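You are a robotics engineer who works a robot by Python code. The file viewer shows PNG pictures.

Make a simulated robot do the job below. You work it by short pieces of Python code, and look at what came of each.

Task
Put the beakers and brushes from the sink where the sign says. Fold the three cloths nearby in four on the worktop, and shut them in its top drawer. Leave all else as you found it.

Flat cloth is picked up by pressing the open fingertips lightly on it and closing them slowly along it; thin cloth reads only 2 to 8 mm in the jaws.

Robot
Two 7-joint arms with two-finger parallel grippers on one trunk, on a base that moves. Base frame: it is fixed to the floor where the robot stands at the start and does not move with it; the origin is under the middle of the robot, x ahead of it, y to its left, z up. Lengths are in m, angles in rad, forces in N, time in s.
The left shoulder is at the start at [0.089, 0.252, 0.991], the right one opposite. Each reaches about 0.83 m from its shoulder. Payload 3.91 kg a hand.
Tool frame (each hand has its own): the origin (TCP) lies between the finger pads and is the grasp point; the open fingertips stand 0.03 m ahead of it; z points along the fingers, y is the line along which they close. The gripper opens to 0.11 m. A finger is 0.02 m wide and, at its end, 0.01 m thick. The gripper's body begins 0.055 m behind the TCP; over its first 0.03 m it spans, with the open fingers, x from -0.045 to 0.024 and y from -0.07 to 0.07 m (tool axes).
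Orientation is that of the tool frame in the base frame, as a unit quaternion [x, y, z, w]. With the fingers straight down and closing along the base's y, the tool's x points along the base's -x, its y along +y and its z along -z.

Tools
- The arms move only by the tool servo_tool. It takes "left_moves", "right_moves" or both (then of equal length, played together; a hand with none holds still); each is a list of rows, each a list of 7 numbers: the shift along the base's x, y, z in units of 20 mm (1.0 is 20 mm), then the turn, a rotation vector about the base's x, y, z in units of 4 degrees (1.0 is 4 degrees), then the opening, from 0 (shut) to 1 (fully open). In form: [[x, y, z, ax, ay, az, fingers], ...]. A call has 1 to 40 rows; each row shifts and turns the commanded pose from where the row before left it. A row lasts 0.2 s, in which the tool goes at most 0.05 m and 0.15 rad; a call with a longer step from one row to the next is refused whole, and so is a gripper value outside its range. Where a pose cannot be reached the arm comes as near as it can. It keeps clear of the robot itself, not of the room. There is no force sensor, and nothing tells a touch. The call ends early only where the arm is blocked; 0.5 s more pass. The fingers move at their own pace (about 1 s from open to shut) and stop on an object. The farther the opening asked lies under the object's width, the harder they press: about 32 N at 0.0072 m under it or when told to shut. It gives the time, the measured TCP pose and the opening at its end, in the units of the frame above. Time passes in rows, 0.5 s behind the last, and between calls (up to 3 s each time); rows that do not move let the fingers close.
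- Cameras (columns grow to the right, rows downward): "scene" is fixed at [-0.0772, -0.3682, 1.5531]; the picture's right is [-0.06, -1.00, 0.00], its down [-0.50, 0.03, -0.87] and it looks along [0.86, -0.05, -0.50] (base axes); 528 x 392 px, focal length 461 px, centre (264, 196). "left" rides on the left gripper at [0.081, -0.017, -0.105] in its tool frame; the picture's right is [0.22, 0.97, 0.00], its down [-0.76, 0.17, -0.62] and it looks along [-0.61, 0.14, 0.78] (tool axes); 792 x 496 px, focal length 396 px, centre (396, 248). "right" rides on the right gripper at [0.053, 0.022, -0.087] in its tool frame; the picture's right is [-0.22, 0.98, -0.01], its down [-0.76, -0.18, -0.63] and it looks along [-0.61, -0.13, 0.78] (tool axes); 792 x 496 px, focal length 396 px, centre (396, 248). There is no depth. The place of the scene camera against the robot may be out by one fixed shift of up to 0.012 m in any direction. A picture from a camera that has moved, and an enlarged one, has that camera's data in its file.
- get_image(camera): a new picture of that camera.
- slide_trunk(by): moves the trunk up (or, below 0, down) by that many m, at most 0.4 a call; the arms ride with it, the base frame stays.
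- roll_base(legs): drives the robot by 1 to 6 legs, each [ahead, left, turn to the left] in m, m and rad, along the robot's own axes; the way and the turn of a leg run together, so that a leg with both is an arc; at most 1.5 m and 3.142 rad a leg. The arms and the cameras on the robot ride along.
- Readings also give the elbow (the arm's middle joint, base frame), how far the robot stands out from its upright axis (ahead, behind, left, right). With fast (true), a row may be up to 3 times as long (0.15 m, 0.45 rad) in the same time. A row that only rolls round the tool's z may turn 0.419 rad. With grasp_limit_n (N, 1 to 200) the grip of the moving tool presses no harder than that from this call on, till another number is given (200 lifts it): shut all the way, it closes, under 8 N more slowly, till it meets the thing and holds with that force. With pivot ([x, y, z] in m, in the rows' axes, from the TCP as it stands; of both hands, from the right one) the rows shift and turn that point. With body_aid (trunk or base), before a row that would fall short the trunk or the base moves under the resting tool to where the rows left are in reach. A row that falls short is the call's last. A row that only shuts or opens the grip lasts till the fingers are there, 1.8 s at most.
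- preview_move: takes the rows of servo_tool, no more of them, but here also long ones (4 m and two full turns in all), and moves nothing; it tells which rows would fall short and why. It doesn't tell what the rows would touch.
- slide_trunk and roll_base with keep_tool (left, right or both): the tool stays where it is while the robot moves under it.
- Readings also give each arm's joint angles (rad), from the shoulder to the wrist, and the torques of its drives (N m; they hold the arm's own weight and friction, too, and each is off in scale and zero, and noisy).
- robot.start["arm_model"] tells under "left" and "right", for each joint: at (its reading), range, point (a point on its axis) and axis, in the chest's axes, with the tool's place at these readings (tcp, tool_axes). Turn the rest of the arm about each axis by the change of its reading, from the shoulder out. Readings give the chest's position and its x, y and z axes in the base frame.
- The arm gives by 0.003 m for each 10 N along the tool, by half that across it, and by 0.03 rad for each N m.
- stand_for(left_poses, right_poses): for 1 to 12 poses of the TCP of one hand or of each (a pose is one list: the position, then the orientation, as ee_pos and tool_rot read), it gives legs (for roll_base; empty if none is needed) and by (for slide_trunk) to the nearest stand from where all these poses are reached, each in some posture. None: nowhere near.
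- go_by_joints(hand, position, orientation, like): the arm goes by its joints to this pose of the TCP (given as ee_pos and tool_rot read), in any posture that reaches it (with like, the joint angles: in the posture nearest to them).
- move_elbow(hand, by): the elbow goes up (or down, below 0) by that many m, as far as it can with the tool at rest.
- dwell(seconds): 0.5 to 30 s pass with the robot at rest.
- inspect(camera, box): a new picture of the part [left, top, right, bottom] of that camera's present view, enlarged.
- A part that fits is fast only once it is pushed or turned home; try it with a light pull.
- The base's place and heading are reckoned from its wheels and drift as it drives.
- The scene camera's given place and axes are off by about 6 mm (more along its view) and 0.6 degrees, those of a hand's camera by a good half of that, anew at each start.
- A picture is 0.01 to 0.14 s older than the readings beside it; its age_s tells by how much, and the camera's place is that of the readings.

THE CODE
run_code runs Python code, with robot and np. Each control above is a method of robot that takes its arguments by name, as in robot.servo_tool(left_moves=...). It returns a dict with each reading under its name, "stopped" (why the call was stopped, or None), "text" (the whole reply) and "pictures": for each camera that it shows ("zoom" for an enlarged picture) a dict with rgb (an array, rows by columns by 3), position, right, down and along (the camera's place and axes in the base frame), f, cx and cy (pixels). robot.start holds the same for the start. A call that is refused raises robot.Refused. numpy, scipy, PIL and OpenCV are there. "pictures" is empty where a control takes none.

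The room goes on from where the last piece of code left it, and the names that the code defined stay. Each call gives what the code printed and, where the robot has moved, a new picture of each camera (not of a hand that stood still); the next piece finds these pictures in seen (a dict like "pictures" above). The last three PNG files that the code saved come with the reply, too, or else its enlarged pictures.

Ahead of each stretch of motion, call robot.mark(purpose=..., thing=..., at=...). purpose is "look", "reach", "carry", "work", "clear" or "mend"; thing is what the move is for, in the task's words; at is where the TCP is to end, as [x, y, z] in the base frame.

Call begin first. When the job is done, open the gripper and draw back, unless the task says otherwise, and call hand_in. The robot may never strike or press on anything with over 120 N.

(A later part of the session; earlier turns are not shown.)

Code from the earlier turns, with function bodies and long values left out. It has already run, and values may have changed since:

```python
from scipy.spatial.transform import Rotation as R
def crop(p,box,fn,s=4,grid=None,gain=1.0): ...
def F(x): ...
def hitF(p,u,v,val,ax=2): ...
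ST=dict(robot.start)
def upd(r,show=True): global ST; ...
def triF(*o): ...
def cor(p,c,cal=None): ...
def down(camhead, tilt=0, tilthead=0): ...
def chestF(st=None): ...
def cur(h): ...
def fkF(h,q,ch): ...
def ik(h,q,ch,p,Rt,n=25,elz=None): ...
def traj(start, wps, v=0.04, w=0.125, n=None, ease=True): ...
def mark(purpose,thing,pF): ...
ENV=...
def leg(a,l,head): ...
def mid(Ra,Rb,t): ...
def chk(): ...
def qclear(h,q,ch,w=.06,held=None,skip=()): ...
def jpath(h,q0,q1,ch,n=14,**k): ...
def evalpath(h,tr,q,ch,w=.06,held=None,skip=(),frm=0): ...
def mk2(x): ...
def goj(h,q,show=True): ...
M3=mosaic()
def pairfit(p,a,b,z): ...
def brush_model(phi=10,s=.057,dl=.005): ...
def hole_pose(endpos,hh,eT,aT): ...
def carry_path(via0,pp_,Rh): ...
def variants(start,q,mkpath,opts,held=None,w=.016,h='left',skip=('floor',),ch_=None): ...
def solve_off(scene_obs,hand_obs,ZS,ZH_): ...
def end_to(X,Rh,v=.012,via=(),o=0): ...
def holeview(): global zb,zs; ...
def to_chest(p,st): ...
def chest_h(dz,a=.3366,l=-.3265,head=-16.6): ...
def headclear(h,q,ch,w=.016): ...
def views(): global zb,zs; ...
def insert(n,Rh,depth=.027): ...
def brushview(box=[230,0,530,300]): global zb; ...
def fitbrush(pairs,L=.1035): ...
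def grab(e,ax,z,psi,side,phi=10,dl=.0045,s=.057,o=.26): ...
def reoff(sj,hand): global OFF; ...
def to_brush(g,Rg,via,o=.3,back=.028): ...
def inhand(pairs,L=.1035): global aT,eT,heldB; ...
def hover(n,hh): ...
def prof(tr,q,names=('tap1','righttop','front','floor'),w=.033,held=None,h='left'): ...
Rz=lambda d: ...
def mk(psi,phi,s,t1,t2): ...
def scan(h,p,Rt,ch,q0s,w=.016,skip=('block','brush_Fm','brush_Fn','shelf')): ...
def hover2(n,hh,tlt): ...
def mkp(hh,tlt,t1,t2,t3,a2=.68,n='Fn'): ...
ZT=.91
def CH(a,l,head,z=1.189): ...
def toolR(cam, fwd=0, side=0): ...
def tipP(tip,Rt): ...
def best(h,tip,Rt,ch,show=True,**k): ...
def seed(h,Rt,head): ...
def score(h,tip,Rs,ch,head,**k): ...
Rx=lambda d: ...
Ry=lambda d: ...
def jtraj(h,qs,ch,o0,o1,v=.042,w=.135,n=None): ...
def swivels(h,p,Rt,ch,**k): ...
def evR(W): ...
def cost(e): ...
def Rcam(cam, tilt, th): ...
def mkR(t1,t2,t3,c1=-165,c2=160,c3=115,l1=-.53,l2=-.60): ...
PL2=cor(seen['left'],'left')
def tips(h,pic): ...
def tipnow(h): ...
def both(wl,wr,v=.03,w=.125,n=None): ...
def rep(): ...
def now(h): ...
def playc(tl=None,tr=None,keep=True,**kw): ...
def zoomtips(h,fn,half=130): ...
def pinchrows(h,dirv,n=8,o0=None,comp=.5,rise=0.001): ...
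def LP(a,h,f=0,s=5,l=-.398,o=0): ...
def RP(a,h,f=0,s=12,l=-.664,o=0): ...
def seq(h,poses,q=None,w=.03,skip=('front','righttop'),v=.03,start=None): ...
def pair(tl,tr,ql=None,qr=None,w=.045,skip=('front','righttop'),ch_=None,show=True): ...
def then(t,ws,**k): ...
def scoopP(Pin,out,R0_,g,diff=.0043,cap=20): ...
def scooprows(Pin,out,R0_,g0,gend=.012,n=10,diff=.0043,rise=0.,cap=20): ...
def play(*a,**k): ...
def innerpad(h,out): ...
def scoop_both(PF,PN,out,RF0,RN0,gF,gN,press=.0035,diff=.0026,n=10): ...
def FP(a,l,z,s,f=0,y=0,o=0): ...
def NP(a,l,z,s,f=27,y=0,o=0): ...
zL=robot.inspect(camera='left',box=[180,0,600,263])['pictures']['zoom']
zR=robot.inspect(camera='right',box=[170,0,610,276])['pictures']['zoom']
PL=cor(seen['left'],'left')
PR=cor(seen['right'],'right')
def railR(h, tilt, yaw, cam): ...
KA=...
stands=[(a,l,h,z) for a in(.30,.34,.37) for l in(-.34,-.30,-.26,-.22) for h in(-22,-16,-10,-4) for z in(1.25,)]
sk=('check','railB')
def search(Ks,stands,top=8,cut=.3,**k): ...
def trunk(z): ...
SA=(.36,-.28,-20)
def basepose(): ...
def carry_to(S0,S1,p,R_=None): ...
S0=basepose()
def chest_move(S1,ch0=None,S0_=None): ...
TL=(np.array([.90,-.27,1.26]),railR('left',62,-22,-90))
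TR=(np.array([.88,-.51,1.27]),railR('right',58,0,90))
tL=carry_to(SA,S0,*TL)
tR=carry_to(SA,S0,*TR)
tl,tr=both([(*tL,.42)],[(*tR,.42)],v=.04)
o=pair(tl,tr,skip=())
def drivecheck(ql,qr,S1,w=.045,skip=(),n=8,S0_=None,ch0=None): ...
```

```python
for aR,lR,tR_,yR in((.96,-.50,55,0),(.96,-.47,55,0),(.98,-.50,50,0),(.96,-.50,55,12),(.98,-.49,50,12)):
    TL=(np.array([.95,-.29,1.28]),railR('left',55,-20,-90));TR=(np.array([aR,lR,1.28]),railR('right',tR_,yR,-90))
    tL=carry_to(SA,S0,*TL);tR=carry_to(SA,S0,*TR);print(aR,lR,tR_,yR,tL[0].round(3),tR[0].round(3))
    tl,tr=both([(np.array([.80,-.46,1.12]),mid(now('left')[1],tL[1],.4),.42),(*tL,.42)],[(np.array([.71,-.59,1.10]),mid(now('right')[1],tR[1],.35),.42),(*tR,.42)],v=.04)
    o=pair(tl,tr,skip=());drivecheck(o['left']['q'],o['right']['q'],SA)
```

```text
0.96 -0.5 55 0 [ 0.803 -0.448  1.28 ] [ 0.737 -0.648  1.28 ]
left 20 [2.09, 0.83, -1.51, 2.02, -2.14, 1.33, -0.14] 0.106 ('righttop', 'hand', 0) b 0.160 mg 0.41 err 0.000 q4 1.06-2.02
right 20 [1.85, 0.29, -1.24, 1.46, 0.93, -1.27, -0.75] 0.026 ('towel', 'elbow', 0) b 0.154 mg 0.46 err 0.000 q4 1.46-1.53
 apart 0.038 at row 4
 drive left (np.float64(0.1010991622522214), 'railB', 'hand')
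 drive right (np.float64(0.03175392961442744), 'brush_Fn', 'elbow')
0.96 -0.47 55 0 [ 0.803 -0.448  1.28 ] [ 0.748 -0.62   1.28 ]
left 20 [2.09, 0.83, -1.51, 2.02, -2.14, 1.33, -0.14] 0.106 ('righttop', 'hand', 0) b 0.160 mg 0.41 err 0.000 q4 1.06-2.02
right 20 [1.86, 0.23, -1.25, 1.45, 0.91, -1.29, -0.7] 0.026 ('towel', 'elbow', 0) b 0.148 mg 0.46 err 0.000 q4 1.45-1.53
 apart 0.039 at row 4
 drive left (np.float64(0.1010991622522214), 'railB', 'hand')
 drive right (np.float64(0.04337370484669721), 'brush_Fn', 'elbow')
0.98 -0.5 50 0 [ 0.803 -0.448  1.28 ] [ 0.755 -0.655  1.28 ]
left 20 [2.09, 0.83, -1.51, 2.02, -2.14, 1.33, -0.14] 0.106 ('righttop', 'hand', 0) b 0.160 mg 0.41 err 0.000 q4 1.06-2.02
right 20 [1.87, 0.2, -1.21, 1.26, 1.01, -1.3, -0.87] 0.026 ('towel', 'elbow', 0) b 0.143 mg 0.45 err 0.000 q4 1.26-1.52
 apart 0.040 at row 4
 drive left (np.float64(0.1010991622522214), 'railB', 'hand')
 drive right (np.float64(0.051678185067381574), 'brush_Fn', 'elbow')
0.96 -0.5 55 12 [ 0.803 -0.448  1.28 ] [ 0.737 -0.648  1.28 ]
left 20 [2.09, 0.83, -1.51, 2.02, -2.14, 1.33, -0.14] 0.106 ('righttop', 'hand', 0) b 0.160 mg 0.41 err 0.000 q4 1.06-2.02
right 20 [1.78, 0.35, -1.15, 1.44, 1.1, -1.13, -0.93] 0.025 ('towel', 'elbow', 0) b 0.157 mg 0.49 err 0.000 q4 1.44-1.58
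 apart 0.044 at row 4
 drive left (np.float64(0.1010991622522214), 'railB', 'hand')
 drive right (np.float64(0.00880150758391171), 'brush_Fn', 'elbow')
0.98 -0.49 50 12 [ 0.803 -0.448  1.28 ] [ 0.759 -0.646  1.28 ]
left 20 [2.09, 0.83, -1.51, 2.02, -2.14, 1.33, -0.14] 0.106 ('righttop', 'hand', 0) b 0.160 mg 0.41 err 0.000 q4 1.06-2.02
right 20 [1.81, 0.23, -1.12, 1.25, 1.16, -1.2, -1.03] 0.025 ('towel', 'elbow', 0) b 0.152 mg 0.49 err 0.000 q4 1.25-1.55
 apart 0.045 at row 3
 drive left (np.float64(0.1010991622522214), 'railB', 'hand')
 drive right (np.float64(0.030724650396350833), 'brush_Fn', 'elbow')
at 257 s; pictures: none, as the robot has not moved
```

```python
TL=(np.array([.95,-.29,1.28]),railR('left',55,-20,-90));TR=(np.array([.98,-.50,1.28]),railR('right',50,0,-90))
tL=carry_to(SA,S0,*TL);tR=carry_to(SA,S0,*TR)
tlT,trT=both([(np.array([.80,-.46,1.12]),mid(now('left')[1],tL[1],.4),.42),(*tL,.42)],[(np.array([.71,-.59,1.10]),mid(now('right')[1],tR[1],.35),.42),(*tR,.42)],v=.04)
o=pair(tlT,trT,skip=(),show=False);chA=chest_move(SA)
def chain(segs,ql,qr,st_l,st_r,ch_,skip=('front','righttop','backtop','flange','check','railB'),names=None):
    for i,(wl,wr) in enumerate(segs):
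        mk=lambda ws:[(tipP(t,R_),R_,o) for t,R_,o in ws]
        n=max(len(traj(st_l,mk(wl))),len(traj(st_r,mk(wr))));a=traj(st_l,mk(wl),n=n);b=traj(st_r,mk(wr),n=n)
        print('seg',i);o=pair(a,b,ql,qr,w=.03,skip=skip,ch_=ch_);ql,qr=o['left']['q'],o['right']['q'];st_l,st_r=a[-1],b[-1]
    return ql,qr
RLr=railR('left',48,-16,-90);RRr=railR('right',50,0,-90)
segs=[([([1.086,-.35,1.232],RLr,.3)],[([1.086,-.54,1.232],RRr,.3)]),
 ([([1.04,-.35,1.29],RLr,0),([.985,-.35,1.41],railR('left',65,-16,-90),0),([.94,-.35,1.34],railR('left',60,-16,-90),0),([1.03,-.355,1.11],railR('left',40,-14,-90),0),([.86,-.355,.93],railR('left',30,-10,-90),0)],
  [([1.04,-.54,1.29],RRr,0),([.985,-.54,1.41],railR('right',65,0,-90),0),([.94,-.54,1.34],railR('right',60,0,-90),0),([1.03,-.545,1.11],railR('right',50,0,-90),0),([.86,-.545,.93],railR('right',40,0,-90),0)]),
 ([([.86,-.35,1.0],railR('left',25,-10,-90),.3),([1.0,-.35,.96],Rx(4)@down(0,10,0),.45),([1.0,-.365,.912],Rx(13)@down(0,10,0),0)],[([.84,-.52,1.0],railR('right',35,0,-90),.3),([.87,-.35,.96],Rx(4)@down(180,30,0),.45),([.87,-.365,.92],Rx(13)@down(180,30,0),0)]),
 ([([1.0,-.45,1.0],Rx(20)@down(0,15,0),0),([1.0,-.54,.93],Rx(28)@down(0,22,0),0),([1.0,-.575,.93],Rx(32)@down(0,26,0),0)],[([.87,-.45,1.0],Rx(10)@down(180,30,0),0),([.87,-.54,.93],Rx(8)@down(180,30,0),0),([.87,-.575,.93],Rx(10)@down(180,30,0),0)])]
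sl=(tipP(*TL),TL[1],.4);sr=(tipP(*TR),TR[1],.4)
print('as is');chain(segs,o['left']['q'],o['right']['q'],sl,sr,chA)
qs_=sorted(swivels('right',sr[0],sr[1],chA,q0=o['right']['q'],skip=('check','railB')),key=lambda x:x['el'][2])
for x in qs_:print(x['q'].round(2),x['el'].round(2),'%.2f %.3f %.3f'%(x['mg'],x['d'],x['b']))
```

```text
as is
seg 0
left 6 [1.97, 0.51, -1.57, 1.32, -2.06, 1.14, -0.42] 0.099 ('tap2', 'fore', 5) b 0.171 mg 0.56 err 0.000 q4 1.32-1.95
right 6 [1.9, -0.22, -1.14, 0.22, 1.14, -0.93, -1.48] 0.054 ('brush_Fn', 'elbow', 0) b 0.103 mg 0.18 err 0.000 q4 0.22-1.20
 apart 0.086 at row 5
seg 1
left 22 [1.59, 0.51, -1.79, 1.91, -2.37, 1.31, 0.32] 0.058 ('tap1', 'fore', 16) b 0.146 mg 0.49 err 0.000 q4 1.37-1.91
right 22 [1.31, 0.55, -1.46, 1.74, 0.61, -1.08, -0.58] -0.039 ('railR', 'elbow', 21) b 0.117 mg 0.33 err 0.000 q4 0.55-1.74
 apart 0.072 at row 21
seg 2
left 18 [1.45, 0.36, -1.43, 1.05, -1.87, 1.19, 1.07] 0.051 ('tap1', 'fore', 17) b 0.173 mg 0.54 err 0.000 q4 1.05-1.95
right 18 [1.16, -0.09, -1.3, 1.38, 0.38, -1.59, 0.86] -0.033 ('block', 'elbow', 5) b 0.110 mg 0.32 err 0.000 q4 1.38-1.84
 apart 0.022 at row 9
seg 3
left 9 [1.44, -0.13, -1.43, 0.56, -2.1, 0.73, 1.29] 0.053 ('tap1', 'fore', 0) b 0.129 mg 0.27 err 0.000 q4 0.56-1.08
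right 9 [1.13, 0.39, -1.11, 1.59, 0.56, -1.43, 0.6] -0.028 ('railR', 'elbow', 8) b 0.114 mg 0.32 err 0.000 q4 1.42-1.62
 apart 0.038 at row 8
[ 1.43 -0.39 -0.09  1.26 -0.06 -1.67 -1.57] [ 0.61 -0.5   1.18] 0.01 0.162 0.113
[ 1.44 -0.35 -0.15  1.26  0.01 -1.67 -1.52] [ 0.61 -0.52  1.18] 0.06 0.149 0.118
[ 1.46 -0.27 -0.26  1.26  0.13 -1.67 -1.43] [ 0.61 -0.54  1.19] 0.13 0.129 0.125
[ 1.48 -0.19 -0.37  1.26  0.25 -1.65 -1.35] [ 0.61 -0.56  1.19] 0.21 0.110 0.131
[ 1.52 -0.12 -0.48  1.26  0.37 -1.62 -1.27] [ 0.61 -0.58  1.2 ] 0.28 0.089 0.135
[ 1.56 -0.05 -0.6   1.26  0.48 -1.59 -1.19] [ 0.61 -0.6   1.21] 0.35 0.070 0.139
[ 1.61  0.01 -0.71  1.26  0.59 -1.54 -1.11] [ 0.6  -0.62  1.23] 0.41 0.054 0.142
[ 1.66  0.07 -0.83  1.26  0.7  -1.49 -1.04] [ 0.6  -0.64  1.24] 0.47 0.042 0.145
[ 1.73  0.12 -0.95  1.26  0.81 -1.43 -0.98] [ 0.59 -0.65  1.26] 0.52 0.038 0.146
[ 1.79  0.16 -1.08  1.26  0.91 -1.37 -0.92] [ 0.59 -0.66  1.28] 0.56 0.041 0.145
[ 1.87  0.2  -1.21  1.26  1.01 -1.3  -0.87] [ 0.58 -0.67  1.3 ] 0.60 0.052 0.143
at 257 s; pictures: none, as the robot has not moved
```

```python
RLr=railR('left',48,-18,-90);RRr=railR('right',56,0,-90)
segs[0]=([([1.086,-.35,1.232],RLr,.3)],[([1.086,-.54,1.232],RRr,.3)])
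segs[2]=([([.87,-.335,1.0],railR('left',25,-10,-90),.3),([1.0,-.34,.98],Rx(4)@down(-10,10,0),.45),([1.0,-.365,.912],Rx(13)@down(0,10,0),0)],[([.845,-.535,1.0],railR('right',35,0,-90),.3),([.86,-.40,.97],Rx(4)@down(180,30,0),.45),([.87,-.365,.92],Rx(13)@down(180,30,0),0)])
for SA,qr_ in(((.36,-.27,-18),[1.52,-.12,-.48,1.26,.37,-1.62,-1.27]),((.355,-.25,-20),[1.52,-.12,-.48,1.26,.37,-1.62,-1.27])):
    chA=chest_move(SA);print(SA)
    ql_=ik('left',o['left']['q'],chA,sl[0],sl[1])[0];qr_=ik('right',qr_,chA,sr[0],sr[1])[0];print(qr_.round(2))
    chain(segs,ql_,qr_,sl,sr,chA)
```

```text
(0.36, -0.27, -18)
[ 1.5  -0.07 -0.46  1.31  0.37 -1.65 -1.27]
seg 0
left 6 [1.96, 0.44, -1.55, 1.26, -2.04, 1.09, -0.46] 0.099 ('tap2', 'fore', 5) b 0.171 mg 0.61 err 0.000 q4 1.26-1.90
right 6 [1.59, -0.12, -0.45, 0.75, 0.37, -1.12, -1.44] 0.090 ('brush_Fm', 'elbow', 0) b 0.133 mg 0.28 err 0.000 q4 0.75-1.26
 apart 0.093 at row 5
seg 1
left 22 [1.59, 0.44, -1.8, 1.85, -2.35, 1.3, 0.3] 0.062 ('tap1', 'fore', 16) b 0.148 mg 0.51 err 0.000 q4 1.29-1.85
right 22 [0.68, 0.24, -0.55, 1.78, 0.28, -1.4, -1.25] 0.043 ('block', 'elbow', 9) b 0.090 mg 0.29 err 0.000 q4 0.78-1.78
 apart 0.072 at row 21
seg 2
left 18 [1.48, 0.27, -1.47, 0.95, -1.83, 1.17, 1.03] 0.055 ('tap1', 'fore', 15) b 0.165 mg 0.57 err 0.000 q4 0.95-1.91
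right 18 [0.67, -0.37, -0.62, 1.43, -0.37, -1.61, 0.24] 0.062 ('shelf', 'elbow', 2) b 0.012 mg 0.03 err 0.000 q4 1.43-1.86
 apart 0.064 at row 17
seg 3
left 9 [1.47, -0.32, -1.47, 0.25, -1.9, 0.66, 1.08] 0.060 ('tap1', 'fore', 0) b 0.110 mg 0.08 err 0.004 q4 0.23-0.97
right 9 [0.69, -0.07, -0.27, 1.62, -0.07, -1.61, -0.09] 0.113 ('shelf', 'hand', 8) b 0.017 mg 0.04 err 0.000 q4 1.48-1.66
 apart 0.038 at row 8
(0.355, -0.25, -20)
[ 1.52 -0.08 -0.46  1.23  0.39 -1.6  -1.32]
seg 0
left 6 [1.96, 0.43, -1.56, 1.23, -2.05, 1.1, -0.45] 0.098 ('tap2', 'fore', 5) b 0.170 mg 0.63 err 0.000 q4 1.23-1.88
right 6 [1.67, -0.16, -0.43, 0.55, 0.41, -1.02, -1.52] 0.105 ('brush_Fn', 'elbow', 0) b 0.127 mg 0.24 err 0.000 q4 0.55-1.18
 apart 0.093 at row 5
seg 1
left 22 [1.59, 0.42, -1.79, 1.81, -2.34, 1.3, 0.31] 0.060 ('tap1', 'fore', 16) b 0.153 mg 0.52 err 0.000 q4 1.26-1.81
right 22 [0.72, 0.23, -0.54, 1.71, 0.32, -1.37, -1.31] 0.059 ('block', 'elbow', 9) b 0.092 mg 0.25 err 0.000 q4 0.60-1.71
 apart 0.072 at row 21
seg 2
left 18 [1.48, 0.25, -1.45, 0.9, -1.83, 1.17, 1.03] 0.054 ('tap1', 'fore', 15) b 0.164 mg 0.58 err 0.000 q4 0.90-1.87
right 18 [0.68, -0.37, -0.6, 1.41, -0.35, -1.58, 0.2] 0.073 ('shelf', 'fore', 1) b 0.016 mg 0.03 err 0.000 q4 1.41-1.79
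 apart 0.065 at row 17
seg 3
left 9 [1.48, -0.24, -1.58, 0.39, -1.91, 0.65, 1.24] 0.060 ('tap1', 'fore', 0) b 0.116 mg 0.12 err 0.016 q4 0.20-0.92
right 9 [0.73, -0.08, -0.26, 1.55, -0.05, -1.58, -0.13] 0.113 ('shelf', 'hand', 8) b 0.021 mg 0.04 err 0.000 q4 1.45-1.61
 apart 0.038 at row 8
at 257 s; pictures: none, as the robot has not moved
```

```python
def rel(p,S=(.2585,-.2248,-41.5)): return (Rz(-S[2])@(np.array(p)-[S[0],S[1],0])).round(3)
print(F(PL2['position']))
for nm,(u,v),zs_ in(('ring front',(700,385),(.84,.88,.92)),('ring',(760,337),(.84,.88,.92)),('hip bracket',(700,208),(.66,.70,.75)),('hip bracket top',(745,300),(.75,.8,.85)),('knee',(612,150),(.35,.4,.45))):
    print(nm,[rel(hitF(PL2,u,v,z_)).tolist() for z_ in zs_])
crop(PL2,(492,60,792,460),'a.png',3,20,1.6)
```

```text
[ 0.6895 -0.4525  1.0869]
ring front [[0.018, 0.061, 0.84], [0.092, 0.069, 0.88], [0.165, 0.078, 0.92]]
ring [[0.057, -0.0, 0.84], [0.125, 0.018, 0.88], [0.192, 0.037, 0.92]]
hip bracket [[0.057, -0.062, 0.66], [0.096, -0.045, 0.7], [0.145, -0.025, 0.75]]
hip bracket top [[-0.015, -0.039, 0.75], [0.057, -0.016, 0.8], [0.13, 0.007, 0.85]]
knee [[-0.003, -0.08, 0.35], [0.029, -0.067, 0.4], [0.061, -0.054, 0.45]]
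at 257 s; pictures: a.png
```

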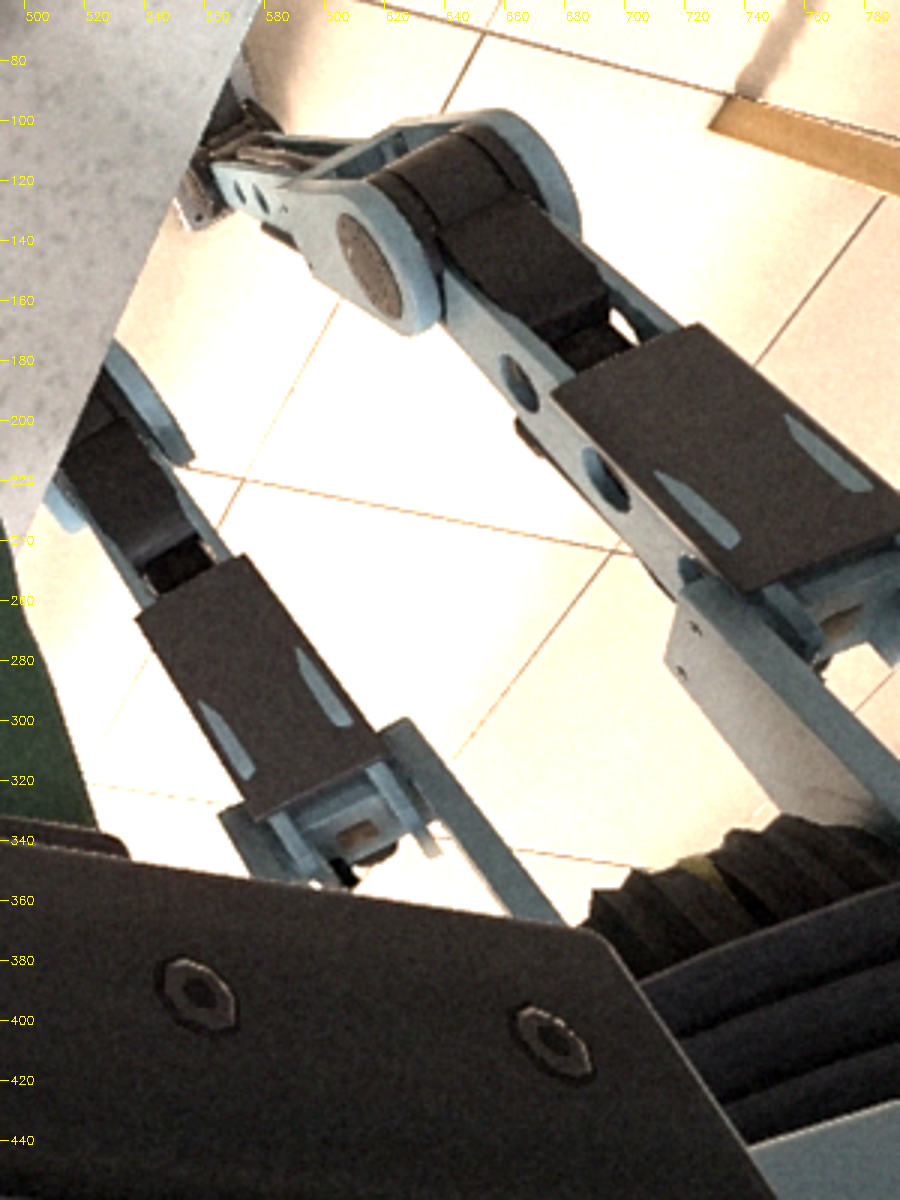

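```python
SA=(.345,-.255,-14);S0=basepose();chA=chest_move(SA);chB=chestF()
TL=(np.array([.95,-.30,1.29]),railR('left',55,-18,90));TR=(np.array([.97,-.48,1.29]),railR('right',52,-6,-90))
tL=carry_to(SA,S0,*TL);tR=carry_to(SA,S0,*TR);print(tL[0].round(3),tR[0].round(3))
tlT,trT=both([(np.array([.80,-.50,1.12]),mid(now('left')[1],tL[1],.4),.42),(*tL,.42)],[(np.array([.69,-.61,1.10]),mid(now('right')[1],tR[1],.35),.42),(*tR,.42)],v=.04)
o=pair(tlT,trT,skip=());drivecheck(o['left']['q'],o['right']['q'],SA)
RLr=railR('left',50,-18,90);RRr=railR('right',54,-4,-90)
BL_=(np.array([.875,-.23,1.36]),Rz(-14)@railR('left',50,-8,90));BR_=(np.array([.83,-.415,1.36]),Rz(-14)@railR('right',58,8,-90))
segsA=[([([1.086,-.35,1.232],RLr,.3)],[([1.086,-.54,1.232],RRr,.3)]),
 ([([1.04,-.35,1.285],RLr,0),([.98,-.34,1.40],railR('left',60,-16,90),0),(*BL_,0)],[([1.04,-.54,1.285],RRr,0),([.98,-.53,1.40],railR('right',64,0,-90),0),(*BR_,0)])]
ql_,qr_=chain(segsA,o['left']['q'],o['right']['q'],(tipP(*TL),TL[1],.4),(tipP(*TR),TR[1],.4),chA)
drivecheck(ql_,qr_,S0,S0_=SA,ch0=chA)
bl=carry_to(SA,S0,*BL_);br=carry_to(SA,S0,*BR_);print(bl[0].round(3),br[0].round(3))
segsB=[([FP(.84,-.36,1.22,10,10),FP(.855,-.30,1.11,10,5),FP(.855,-.49,.93,15,5)],[NP(.665,-.43,1.22,0,45),NP(.665,-.30,1.11,0,35),NP(.665,-.49,.935,0,27)]),
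 ([FP(.85,-.48,.99,15,5),([.66,-.345,.96],toolR(-90,4,20),.45),([.67,-.345,.915],toolR(-90,13,20),0),([.76,-.345,1.0],toolR(-90,13,20),0),([.88,-.345,.93],toolR(-90,13,20),0)],
  [NP(.66,-.50,.99,0,27),([.66,-.485,.96],toolR(-90,10,-5),.45),([.67,-.485,.915],toolR(-90,13,-5),0),([.76,-.485,1.0],toolR(-90,28,-5),0),([.88,-.485,.93],toolR(-90,48,-5),0)])]
chain(segsB,ql_,qr_,(tipP(*bl),bl[1],0),(tipP(*br),br[1],0),chB)
```

```text
[ 0.774 -0.542  1.29 ] [ 0.71  -0.711  1.29 ]
left 12 [1.8, 0.5, -1.15, 1.78, -2.31, 1.51, 2.8] 0.102 ('tap1', 'elbow', 4) b 0.173 mg 0.21 err 0.000 q4 1.12-1.81
right 12 [1.9, 0.31, -1.25, 1.38, 0.91, -1.4, -0.74] 0.027 ('towel', 'elbow', 0) b 0.156 mg 0.39 err 0.000 q4 1.38-1.55
 apart 0.061 at row 0
 drive left (np.float64(0.1054500429838988), 'railB', 'hand')
 drive right (np.float64(0.06321390694758806), 'wallR', 'elbow')
seg 0
left 6 [1.77, 0.23, -1.2, 1.04, -2.28, 1.16, 2.48] 0.101 ('tap2', 'fore', 5) b 0.155 mg 0.23 err 0.000 q4 1.04-1.71
right 6 [1.82, 0.11, -1.24, 0.7, 0.96, -0.98, -1.14] 0.065 ('brush_Fn', 'elbow', 1) b 0.139 mg 0.52 err 0.000 q4 0.70-1.33
 apart 0.109 at row 0
seg 1
left 12 [1.95, 0.64, -1.0, 1.92, -1.96, 1.73, 2.65] 0.107 ('tap2', 'fore', 0) b 0.131 mg 0.28 err 0.000 q4 1.11-1.92
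right 12 [2.01, 0.38, -1.15, 1.88, 0.97, -1.7, -0.3] 0.059 ('wallR', 'elbow', 7) b 0.113 mg 0.31 err 0.000 q4 0.83-1.88
 apart 0.118 at row 6
 drive left (np.float64(0.1432341407581067), 'tap1', 'elbow')
 drive right (np.float64(0.05491604684371228), 'wallR', 'elbow')
[ 0.74  -0.446  1.36 ] [ 0.615 -0.59   1.36 ]
seg 0
left 24 [1.41, 0.49, -1.3, 1.15, -1.92, 1.28, 1.37] 0.080 ('tap1', 'fore', 17) b 0.138 mg 0.10 err 0.000 q4 1.15-1.88
right 24 [1.3, 0.21, -1.39, 1.63, 0.86, -1.3, 0.67] 0.028 ('towel', 'elbow', 23) b 0.069 mg 0.19 err 0.000 q4 1.63-1.88
 apart 0.129 at row 0
seg 1
left 24 [1.4, 0.99, -1.45, 1.68, -1.95, 1.04, -0.15] 0.078 ('tap1', 'fore', 23) b 0.131 mg 0.22 err 0.000 q4 1.20-2.29
right 24 [1.42, -0.36, -1.57, 0.43, 1.36, -0.5, -1.54] 0.025 ('towel', 'elbow', 1) b 0.103 mg 0.04 err 0.006 q4 0.43-1.69
 apart 0.061 at row 15
at 257 s; pictures: none, as the robot has not moved
```

```python
if 'every' in play(tlT,trT,dry=True):
    mark('reach','checked cloth',tipP(*TL));r=playc(tlT,trT,keep=False)
    if not r['stopped']:
        drivecheck(ST['left_joint angles'],ST['right_joint angles'],SA)
```

```text
preview 12 every row is in reach
t 259.8 stopped None
left F [ 0.7576 -0.5232  1.3065] z [ 0.54 -0.63 -0.55] y [ 0.51 -0.27  0.82] open 0.0454 q [1.79, 0.5, -1.13, 1.78, -2.31, 1.52, 2.78] elb [ 0.75 -0.14  1.28]
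right F [ 0.6902 -0.6982  1.309 ] z [ 0.65 -0.45 -0.61] y [-0.55  0.28 -0.79] open 0.0456 q [1.88, 0.31, -1.23, 1.38, 0.9, -1.4, -0.75] elb [ 0.29 -0.69  1.3 ]
base F [ 0.2568 -0.2256] -41.2 chest [ 0.2537 -0.2206  1.253 ] tilt 10.0 out [0.68, 0.28, 0.46, 0.41] [-0.503, 0.012]
 miss left [-0.2 -0.1  0.1] 0.6
 miss right [-0.2 -0.4  0.6] 0.1
 drive left (np.float64(0.10477584737910693), 'railB', 'hand')
 drive right (np.float64(0.06059709868372255), 'brush_Fn', 'elbow')
at 260 s; pictures: scene, right, left
```

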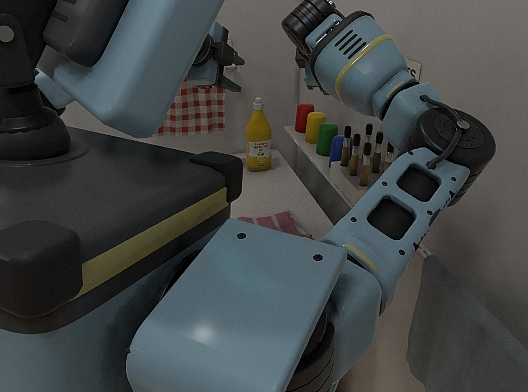

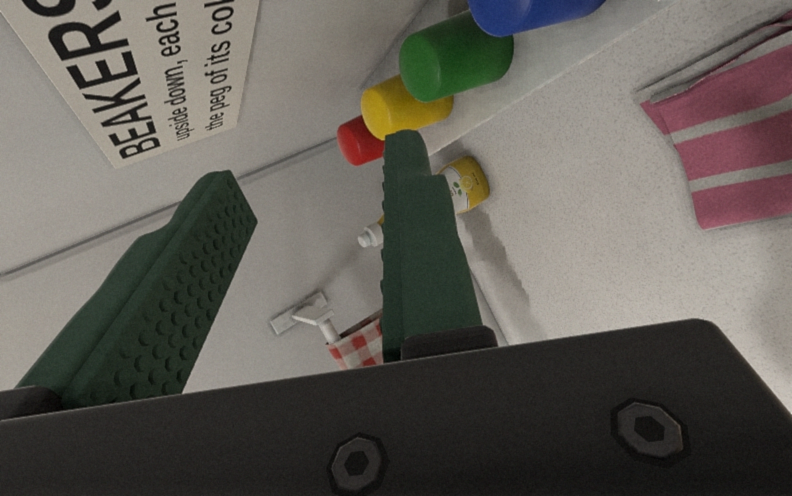

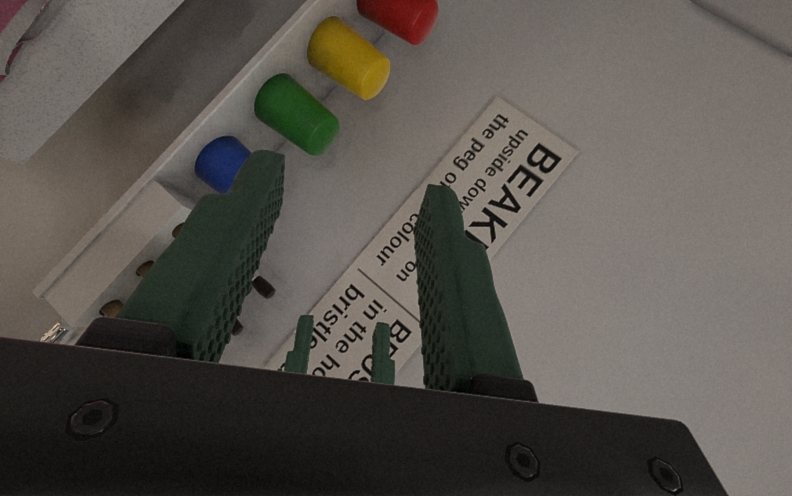

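```python
r=upd(robot.roll_base(legs=[leg(*SA)]));print(r['stopped'])
```

```text
t 262.0 stopped None
left F [ 0.9276 -0.2933  1.3052] z [ 0.78 -0.31 -0.55] y [0.58 0.   0.82] open 0.0454 q [1.79, 0.5, -1.13, 1.78, -2.31, 1.52, 2.79] elb [0.75 0.04 1.28]
right F [ 0.9471 -0.4802  1.3082] z [ 0.78 -0.1  -0.61] y [-0.62  0.   -0.79] open 0.0456 q [1.88, 0.31, -1.23, 1.38, 0.9, -1.41, -0.75] elb [ 0.59 -0.65  1.3 ]
base F [ 0.3462 -0.2567] -14.0 chest [ 0.3412 -0.2532  1.2532] tilt 10.1 out [0.69, 0.28, 0.46, 0.41] [-0.502, 0.012]
None
at 262 s; pictures: scene, right, left
```

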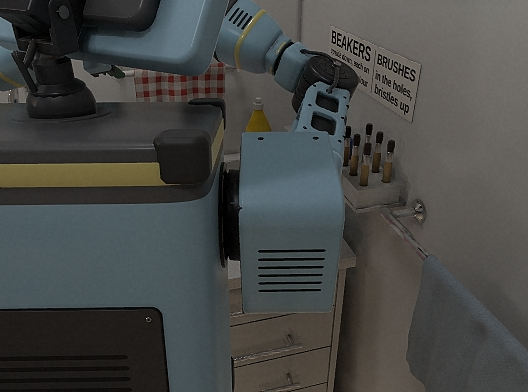

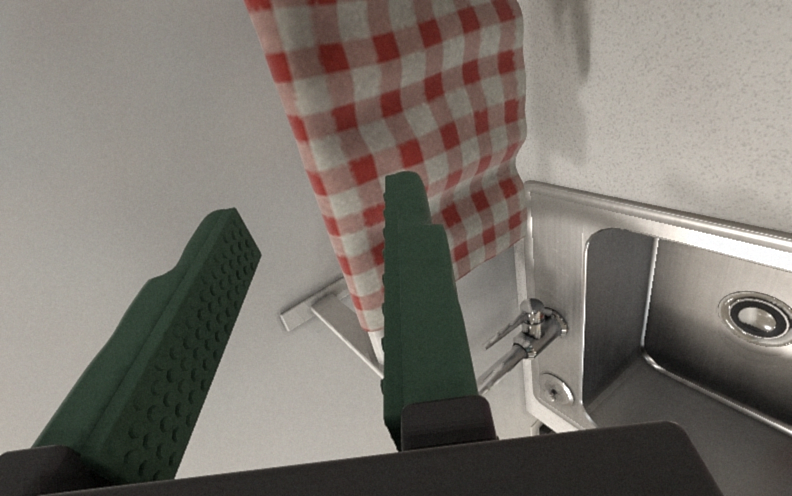

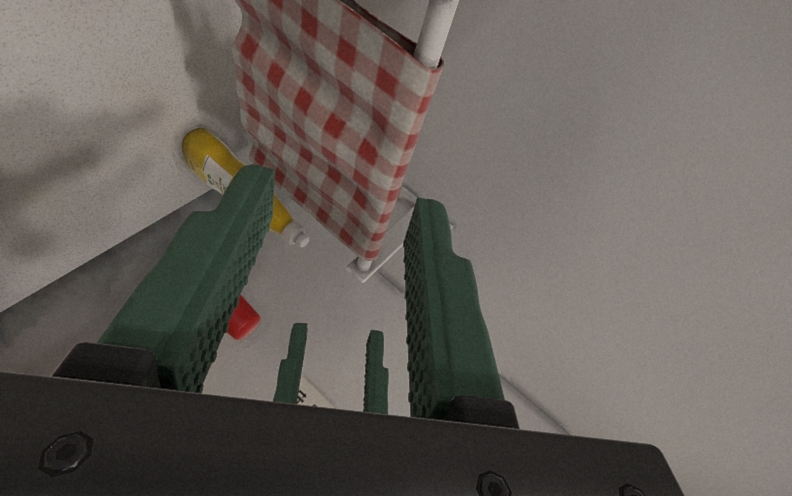

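```python
La=cor(seen['left'],'left');Ra=cor(seen['right'],'right')
print('L',[hitF(La,u,v,1.237).round(3) for u,v in[(429,55),(444,0),(363,264)]],[hitF(La,u,v,1.08,ax=0).round(3) for u,v in[(429,55),(444,0),(363,264)]])
print('R',[hitF(Ra,u,v,1.237).round(3) for u,v in[(377,338)]],[hitF(Ra,u,v,1.08,ax=0).round(3) for u,v in[(377,338)]])
zLa=robot.inspect(camera='left',box=[300,0,540,150])['pictures']['zoom'];crop(zLa,(0,0,792,496),'a.png',2,40,1.6)
cLr=np.array([1.08,-.35,1.237]);cRr=np.array([1.08,-.54,1.237])
tl,tr=both([(cLr-RLr[:,2]*.04,RLr,.45)],[(cRr-RRr[:,2]*.04,RRr,.45)],v=.03)
o=pair(tl,tr,skip=('check','railB'))
if 'every' in play(tl,tr,dry=True):
    mark('reach','checked cloth',tl[-1][0]);r=playc(tl,tr,keep=False)
```

```text
L [array([ 1.084, -0.321,  1.237]), array([ 1.083, -0.29 ,  1.237]), array([ 1.076, -0.556,  1.237])] [array([ 1.08 , -0.319,  1.239]), array([ 1.08 , -0.289,  1.238]), array([ 1.08 , -0.563,  1.235])]
R [array([ 1.092, -0.309,  1.237])] [array([ 1.08 , -0.32 ,  1.242])]
left 6 [1.79, 0.31, -1.16, 1.26, -2.28, 1.3, 2.56] 0.111 ('tap2', 'fore', 5) b 0.164 mg 0.24 err 0.000 q4 1.26-1.73
right 6 [1.83, 0.25, -1.23, 1.01, 0.92, -1.13, -1.0] 0.059 ('brush_Fn', 'elbow', 2) b 0.153 mg 0.63 err 0.000 q4 1.01-1.35
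 apart 0.112 at row 0
preview 6 every row is in reach
t 264.4 stopped None
left F [ 1.0286 -0.3271  1.2814] z [ 0.73 -0.31 -0.61] y [ 0.64 -0.    0.77] open 0.0493 q [1.78, 0.31, -1.14, 1.25, -2.29, 1.31, 2.54] elb [ 0.75 -0.02  1.27]
right F [ 1.0227 -0.5341  1.278 ] z [ 0.81 -0.07 -0.59] y [-0.59 -0.   -0.81] open 0.0496 q [1.82, 0.24, -1.21, 1.01, 0.91, -1.13, -1.01] elb [ 0.6  -0.63  1.29]
base F [ 0.3462 -0.2567] -14.0 chest [ 0.3407 -0.2532  1.2533] tilt 10.0 out [0.77, 0.28, 0.41, 0.39] [-0.502, 0.012]
 miss left [-0.4  1.3  1.6] 0.22
 miss right [-0.8  1.  -0. ] 0.21
at 264 s; pictures: scene, right, left, a.png
```

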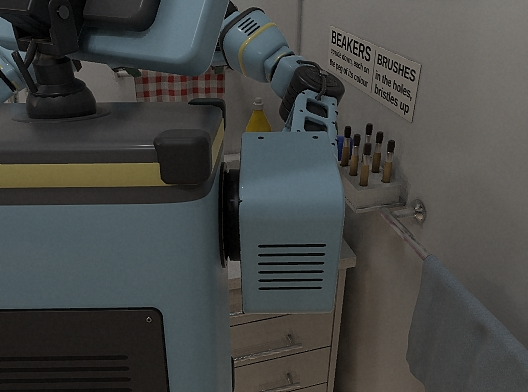

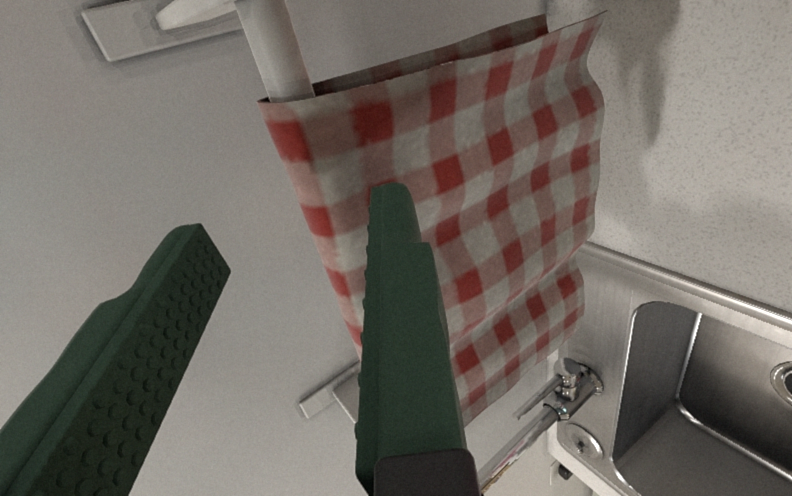

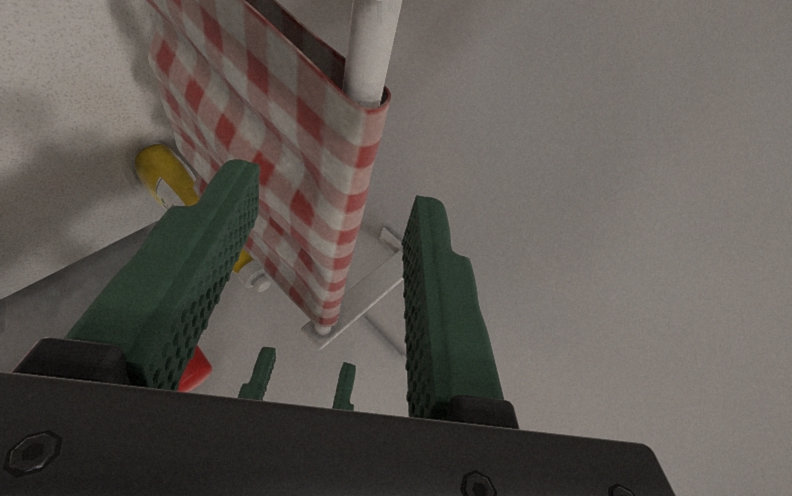

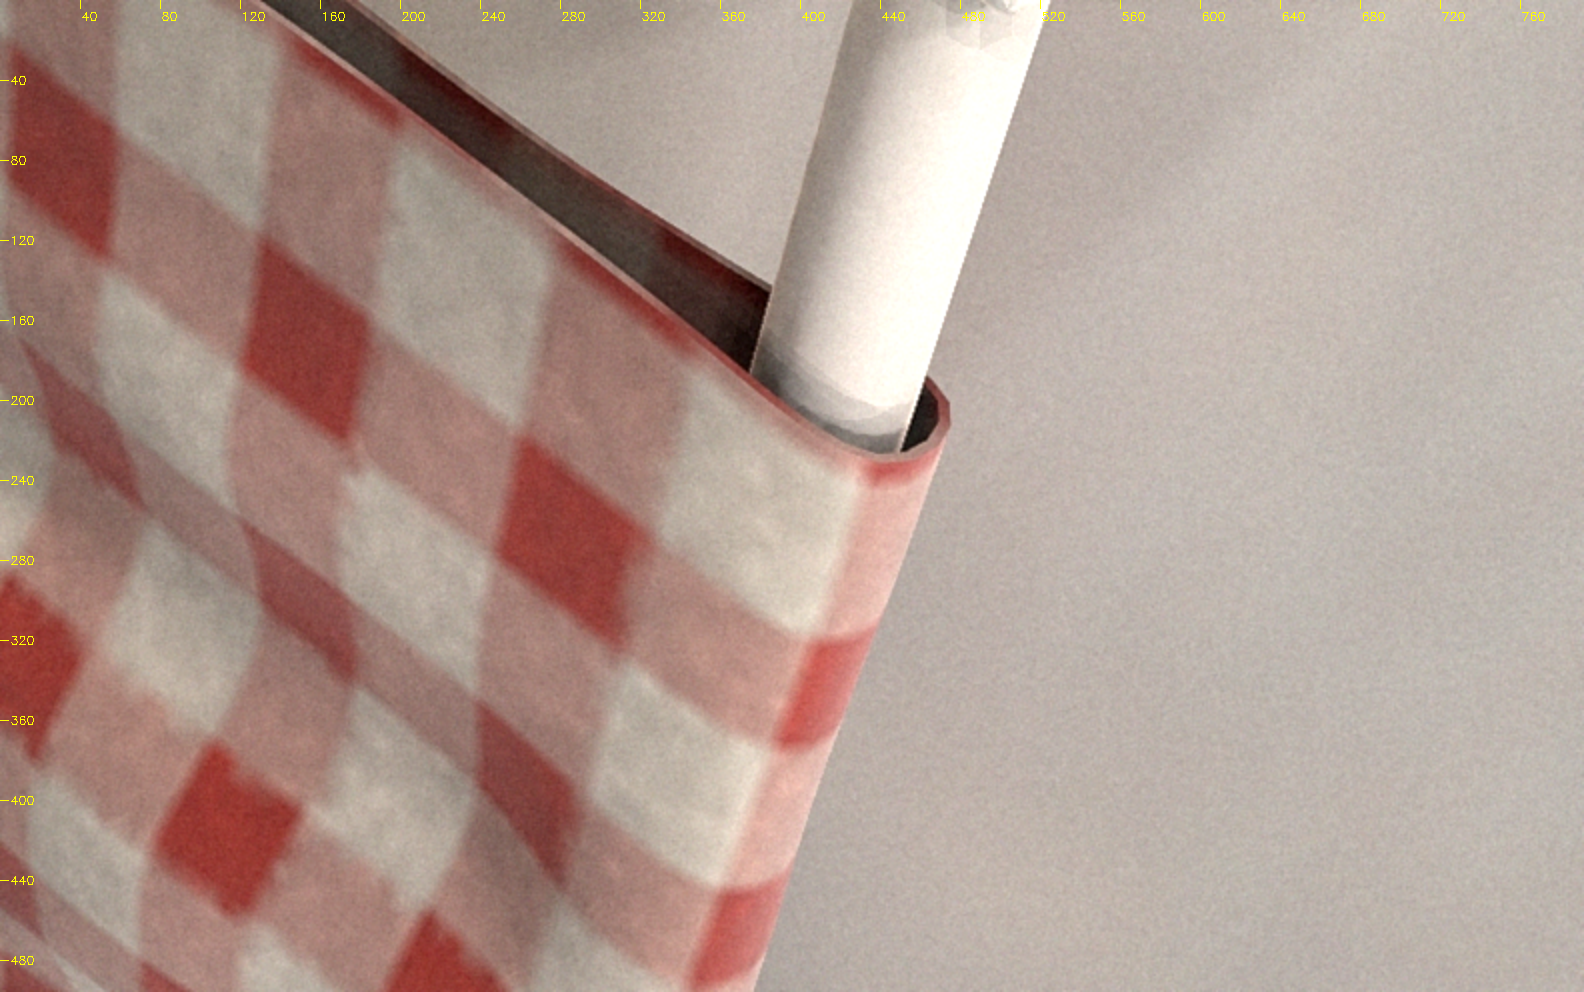

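```python
Lb=cor(seen['left'],'left');Rb=cor(seen['right'],'right');ZLa=cor(zLa,'left')
print('L apex',triF((ZLa,474,210),(Lb,391,97)),'L rail',triF((La,429,55),(Lb,365,92)))
print('L far end',triF((La,363,264),(Lb,323,330)))
for z_ in(1.232,1.237,1.242):print(z_,'L',hitF(Lb,365,92,z_).round(4),hitF(Lb,378,0,z_).round(4),'R',hitF(Rb,291,92,z_).round(4),hitF(Rb,261,0,z_).round(4))
print('R red sq',triF((Ra,345,118),(Rb,468,288)))
for l_ in(-.56,-.57):print('flaps',l_,'front',hitF(Rb,607,11,l_,ax=1).round(4),'back',hitF(Rb,547,17,l_,ax=1).round(4),'apex',hitF(Rb,258,101,l_,ax=1).round(4))
print('dia L',pairfit(Lb,(346,60),(390,60),1.237),'R',pairfit(Rb,(253,55),(301,52),1.237))
print('tips',tipnow('left'),tipnow('right'))
```

```text
L apex (array([ 1.1045, -0.3327,  1.2379]), [0.001, 0.001]) L rail (array([ 1.0922, -0.3268,  1.2333]), [0.0005, 0.0005])
L far end (array([ 1.093 , -0.5872,  1.2293]), [0.0012, 0.0012])
1.232 L [ 1.0941 -0.329   1.232 ] [ 1.0929 -0.2941  1.232 ] R [ 1.0865 -0.5666  1.232 ] [ 1.0841 -0.5947  1.232 ]
1.237 L [ 1.0881 -0.3234  1.237 ] [ 1.0869 -0.2905  1.237 ] R [ 1.0723 -0.569   1.237 ] [ 1.0701 -0.5943  1.237 ]
1.242 L [ 1.082  -0.3178  1.242 ] [ 1.081  -0.2869  1.242 ] R [ 1.0582 -0.5713  1.242 ] [ 1.0562 -0.5938  1.242 ]
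R red sq (array([ 1.0264, -0.4985,  1.2292]), [0.0114, 0.0114])
flaps -0.56 front [ 1.0512 -0.56    1.0982] back [ 1.0813 -0.56    1.098 ] apex [ 1.1339 -0.56    1.2315]
flaps -0.57 front [ 1.0152 -0.57    1.1591] back [ 1.0354 -0.57    1.1589] apex [ 1.0708 -0.57    1.2485]
dia L (array([ 1.0869, -0.3101,  1.237 ]), np.float64(0.01504685925445007)) R (array([ 1.0723, -0.5804,  1.237 ]), np.float64(0.014173067158061535))
tips [ 1.05044992 -0.33634831  1.26304456] [ 1.04693324 -0.5361502   1.26039303]
at 264 s; pictures: none, as the robot has not moved
```

```python
cLr=np.array([1.091,-.351,1.234]);cRr=np.array([1.083,-.545,1.234])
tl,tr=both([(cLr-RLr[:,2]*.015,RLr,.42),(cLr+RLr[:,2]*.009,RLr,.38)],[(cRr-RRr[:,2]*.015,RRr,.42),(cRr+RRr[:,2]*.009,RRr,.38)],v=.014)
if 'every' in play(tl,tr,dry=True):
    mark('reach','checked cloth',tl[-1][0]);r=playc(tl,tr)
    zL=zoomtips('left','a.png');zR=zoomtips('right','b.png',200)
```

```text
preview 6 every row is in reach
t 266.3 stopped None
left F [ 1.0754 -0.3449  1.2466] z [ 0.73 -0.31 -0.62] y [0.65 0.   0.76] open 0.0422 q [1.76, 0.19, -1.15, 0.97, -2.31, 1.15, 2.44] elb [ 0.75 -0.06  1.27]
right F [ 1.0663 -0.5431  1.2462] z [ 0.81 -0.07 -0.59] y [-0.59  0.   -0.81] open 0.0418 q [1.81, 0.09, -1.2, 0.65, 0.93, -0.97, -1.18] elb [ 0.62 -0.59  1.28]
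base F [ 0.3463 -0.2567] -14.0 chest [ 0.3407 -0.2533  1.2533] tilt 10.0 out [0.82, 0.28, 0.37, 0.34] [-0.502, 0.012]
 miss left [-0.3 -0.4 -0.2] 0.35
 miss right [ 0.3  0.4 -0.1] 0.22
at 266 s; pictures: scene, right, left, a.png, b.png
```

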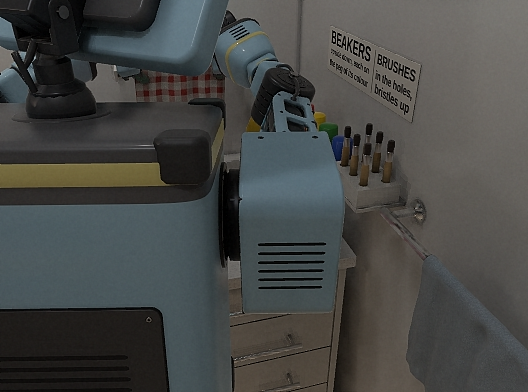

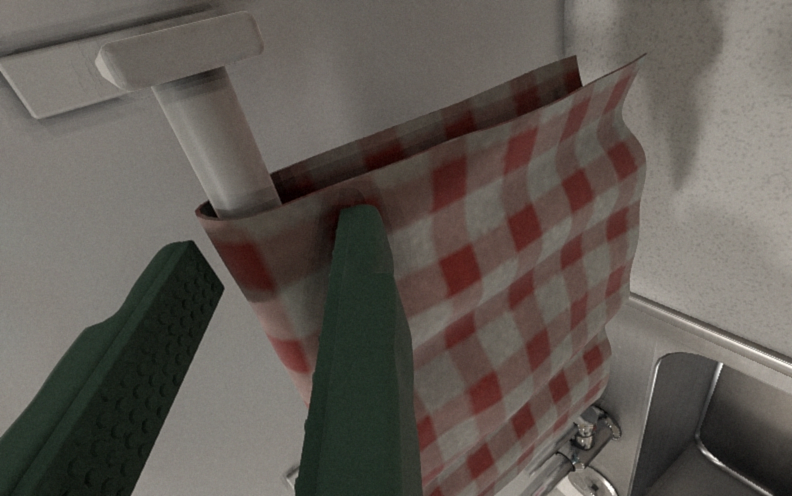

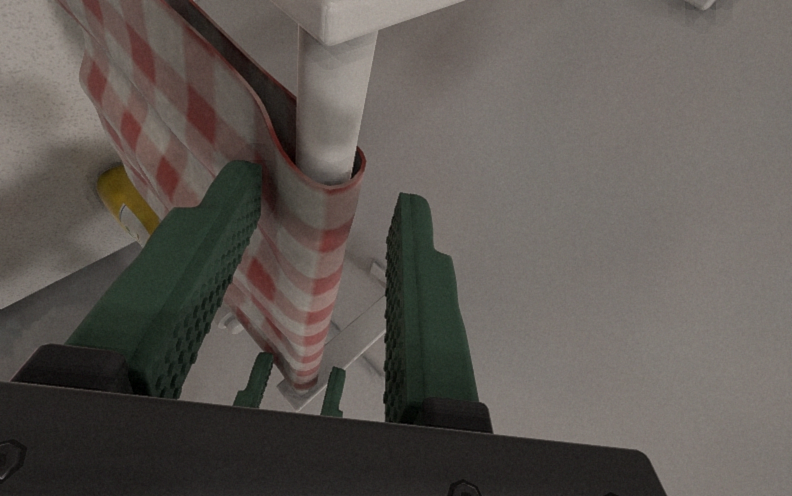

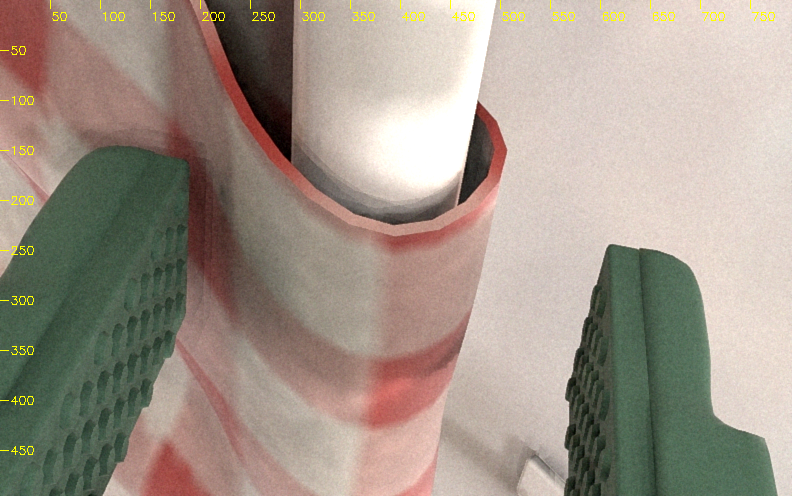

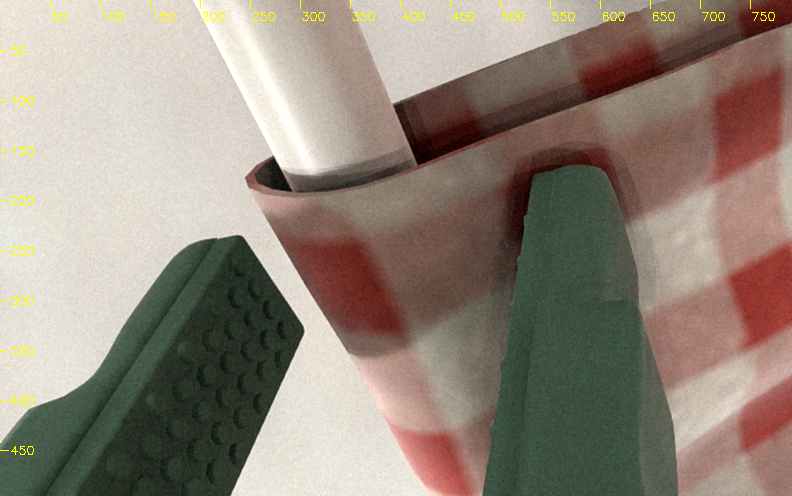

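```python
Lc=cor(seen['left'],'left');Rc=cor(seen['right'],'right')
aR,eR=triF((Rb,258,101),(Rc,196,211));aL,eL=triF((Lb,391,97),(Lc,366,160));print(aR,eR,aL,eL)
cR_,_=triF((Rb,291,92),(Rc,248,205));cL_,_=triF((Lb,365,92),(Lc,325,172));print(cR_,cL_)
for h,c,a in(('left',cL_,aL),('right',cR_,aR)):
    p_,R_,_=cur(h);print(h,'rail in tool',(R_.T@(c-p_)).round(4),'apex',(R_.T@(a-p_)).round(4))
print('flap ends',triF((Rb,607,11),(Rc,647,53)),triF((Rb,547,17),(Rc,577,56)))
print('dia',pairfit(Rc,(185,150),(257,135),cR_[2]),pairfit(Lc,(297,120),(364,120),cL_[2]))
```

```text
[ 1.0965 -0.5653  1.2411] [0.0008, 0.0008] [ 1.1066 -0.334   1.2345] [0.0011, 0.0011]
[ 1.0856 -0.5656  1.231 ] [ 1.083  -0.3188  1.2407]
left rail in tool [0.0278 0.0005 0.0011] apex [0.0201 0.011  0.0267]
right rail in tool [0.0207 0.0009 0.0261] apex [ 0.0201 -0.0137  0.0289]
flap ends (array([ 1.0861, -0.5498,  1.0403]), [0.0009, 0.0009]) (array([ 1.1054, -0.5548,  1.0656]), [0.0002, 0.0002])
dia (array([ 1.0719, -0.5832,  1.231 ]), np.float64(0.013565955803839281)) (array([ 1.0827, -0.3035,  1.2407]), np.float64(0.013037618922833259))
at 266 s; pictures: none, as the robot has not moved
```

```python
pL_,pR_=now('left')[0]+RLr[:,2]*.011,now('right')[0]+RRr[:,2]*.010
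tl=traj(now('left'),[(pL_,RLr,.34)],n=2);tr=traj(now('right'),[(pR_,RRr,.34)],n=2)
tl+=[(pL_,RLr,.34),(pL_,RLr,0)];tr+=[(pR_,RRr,.34),(pR_,RRr,0)]
mark('reach','checked cloth',pL_);r=playc(tl,tr,grasp_limit_n=8)
zL=zoomtips('left','a.png');zR=zoomtips('right','b.png',200)
```

```text
t 268.8 stopped None
left F [ 1.0817 -0.3487  1.238 ] z [ 0.72 -0.31 -0.62] y [0.65 0.   0.76] open 0.0187 q [1.75, 0.17, -1.16, 0.92, -2.3, 1.12, 2.41] elb [ 0.75 -0.07  1.26]
right F [ 1.074  -0.5446  1.2415] z [ 0.81 -0.07 -0.59] y [-0.59  0.   -0.81] open 0.019 q [1.81, 0.04, -1.18, 0.55, 0.95, -0.93, -1.23] elb [ 0.62 -0.57  1.28]
base F [ 0.3462 -0.2567] -14.0 chest [ 0.3406 -0.2535  1.2532] tilt 10.1 out [0.82, 0.28, 0.36, 0.32] [-0.502, 0.012]
 miss left [-2.  -0.8 -2.1] 0.61
 miss right [-0.1 -0.3  1.1] 0.14
at 269 s; pictures: scene, right, left, a.png, b.png
```

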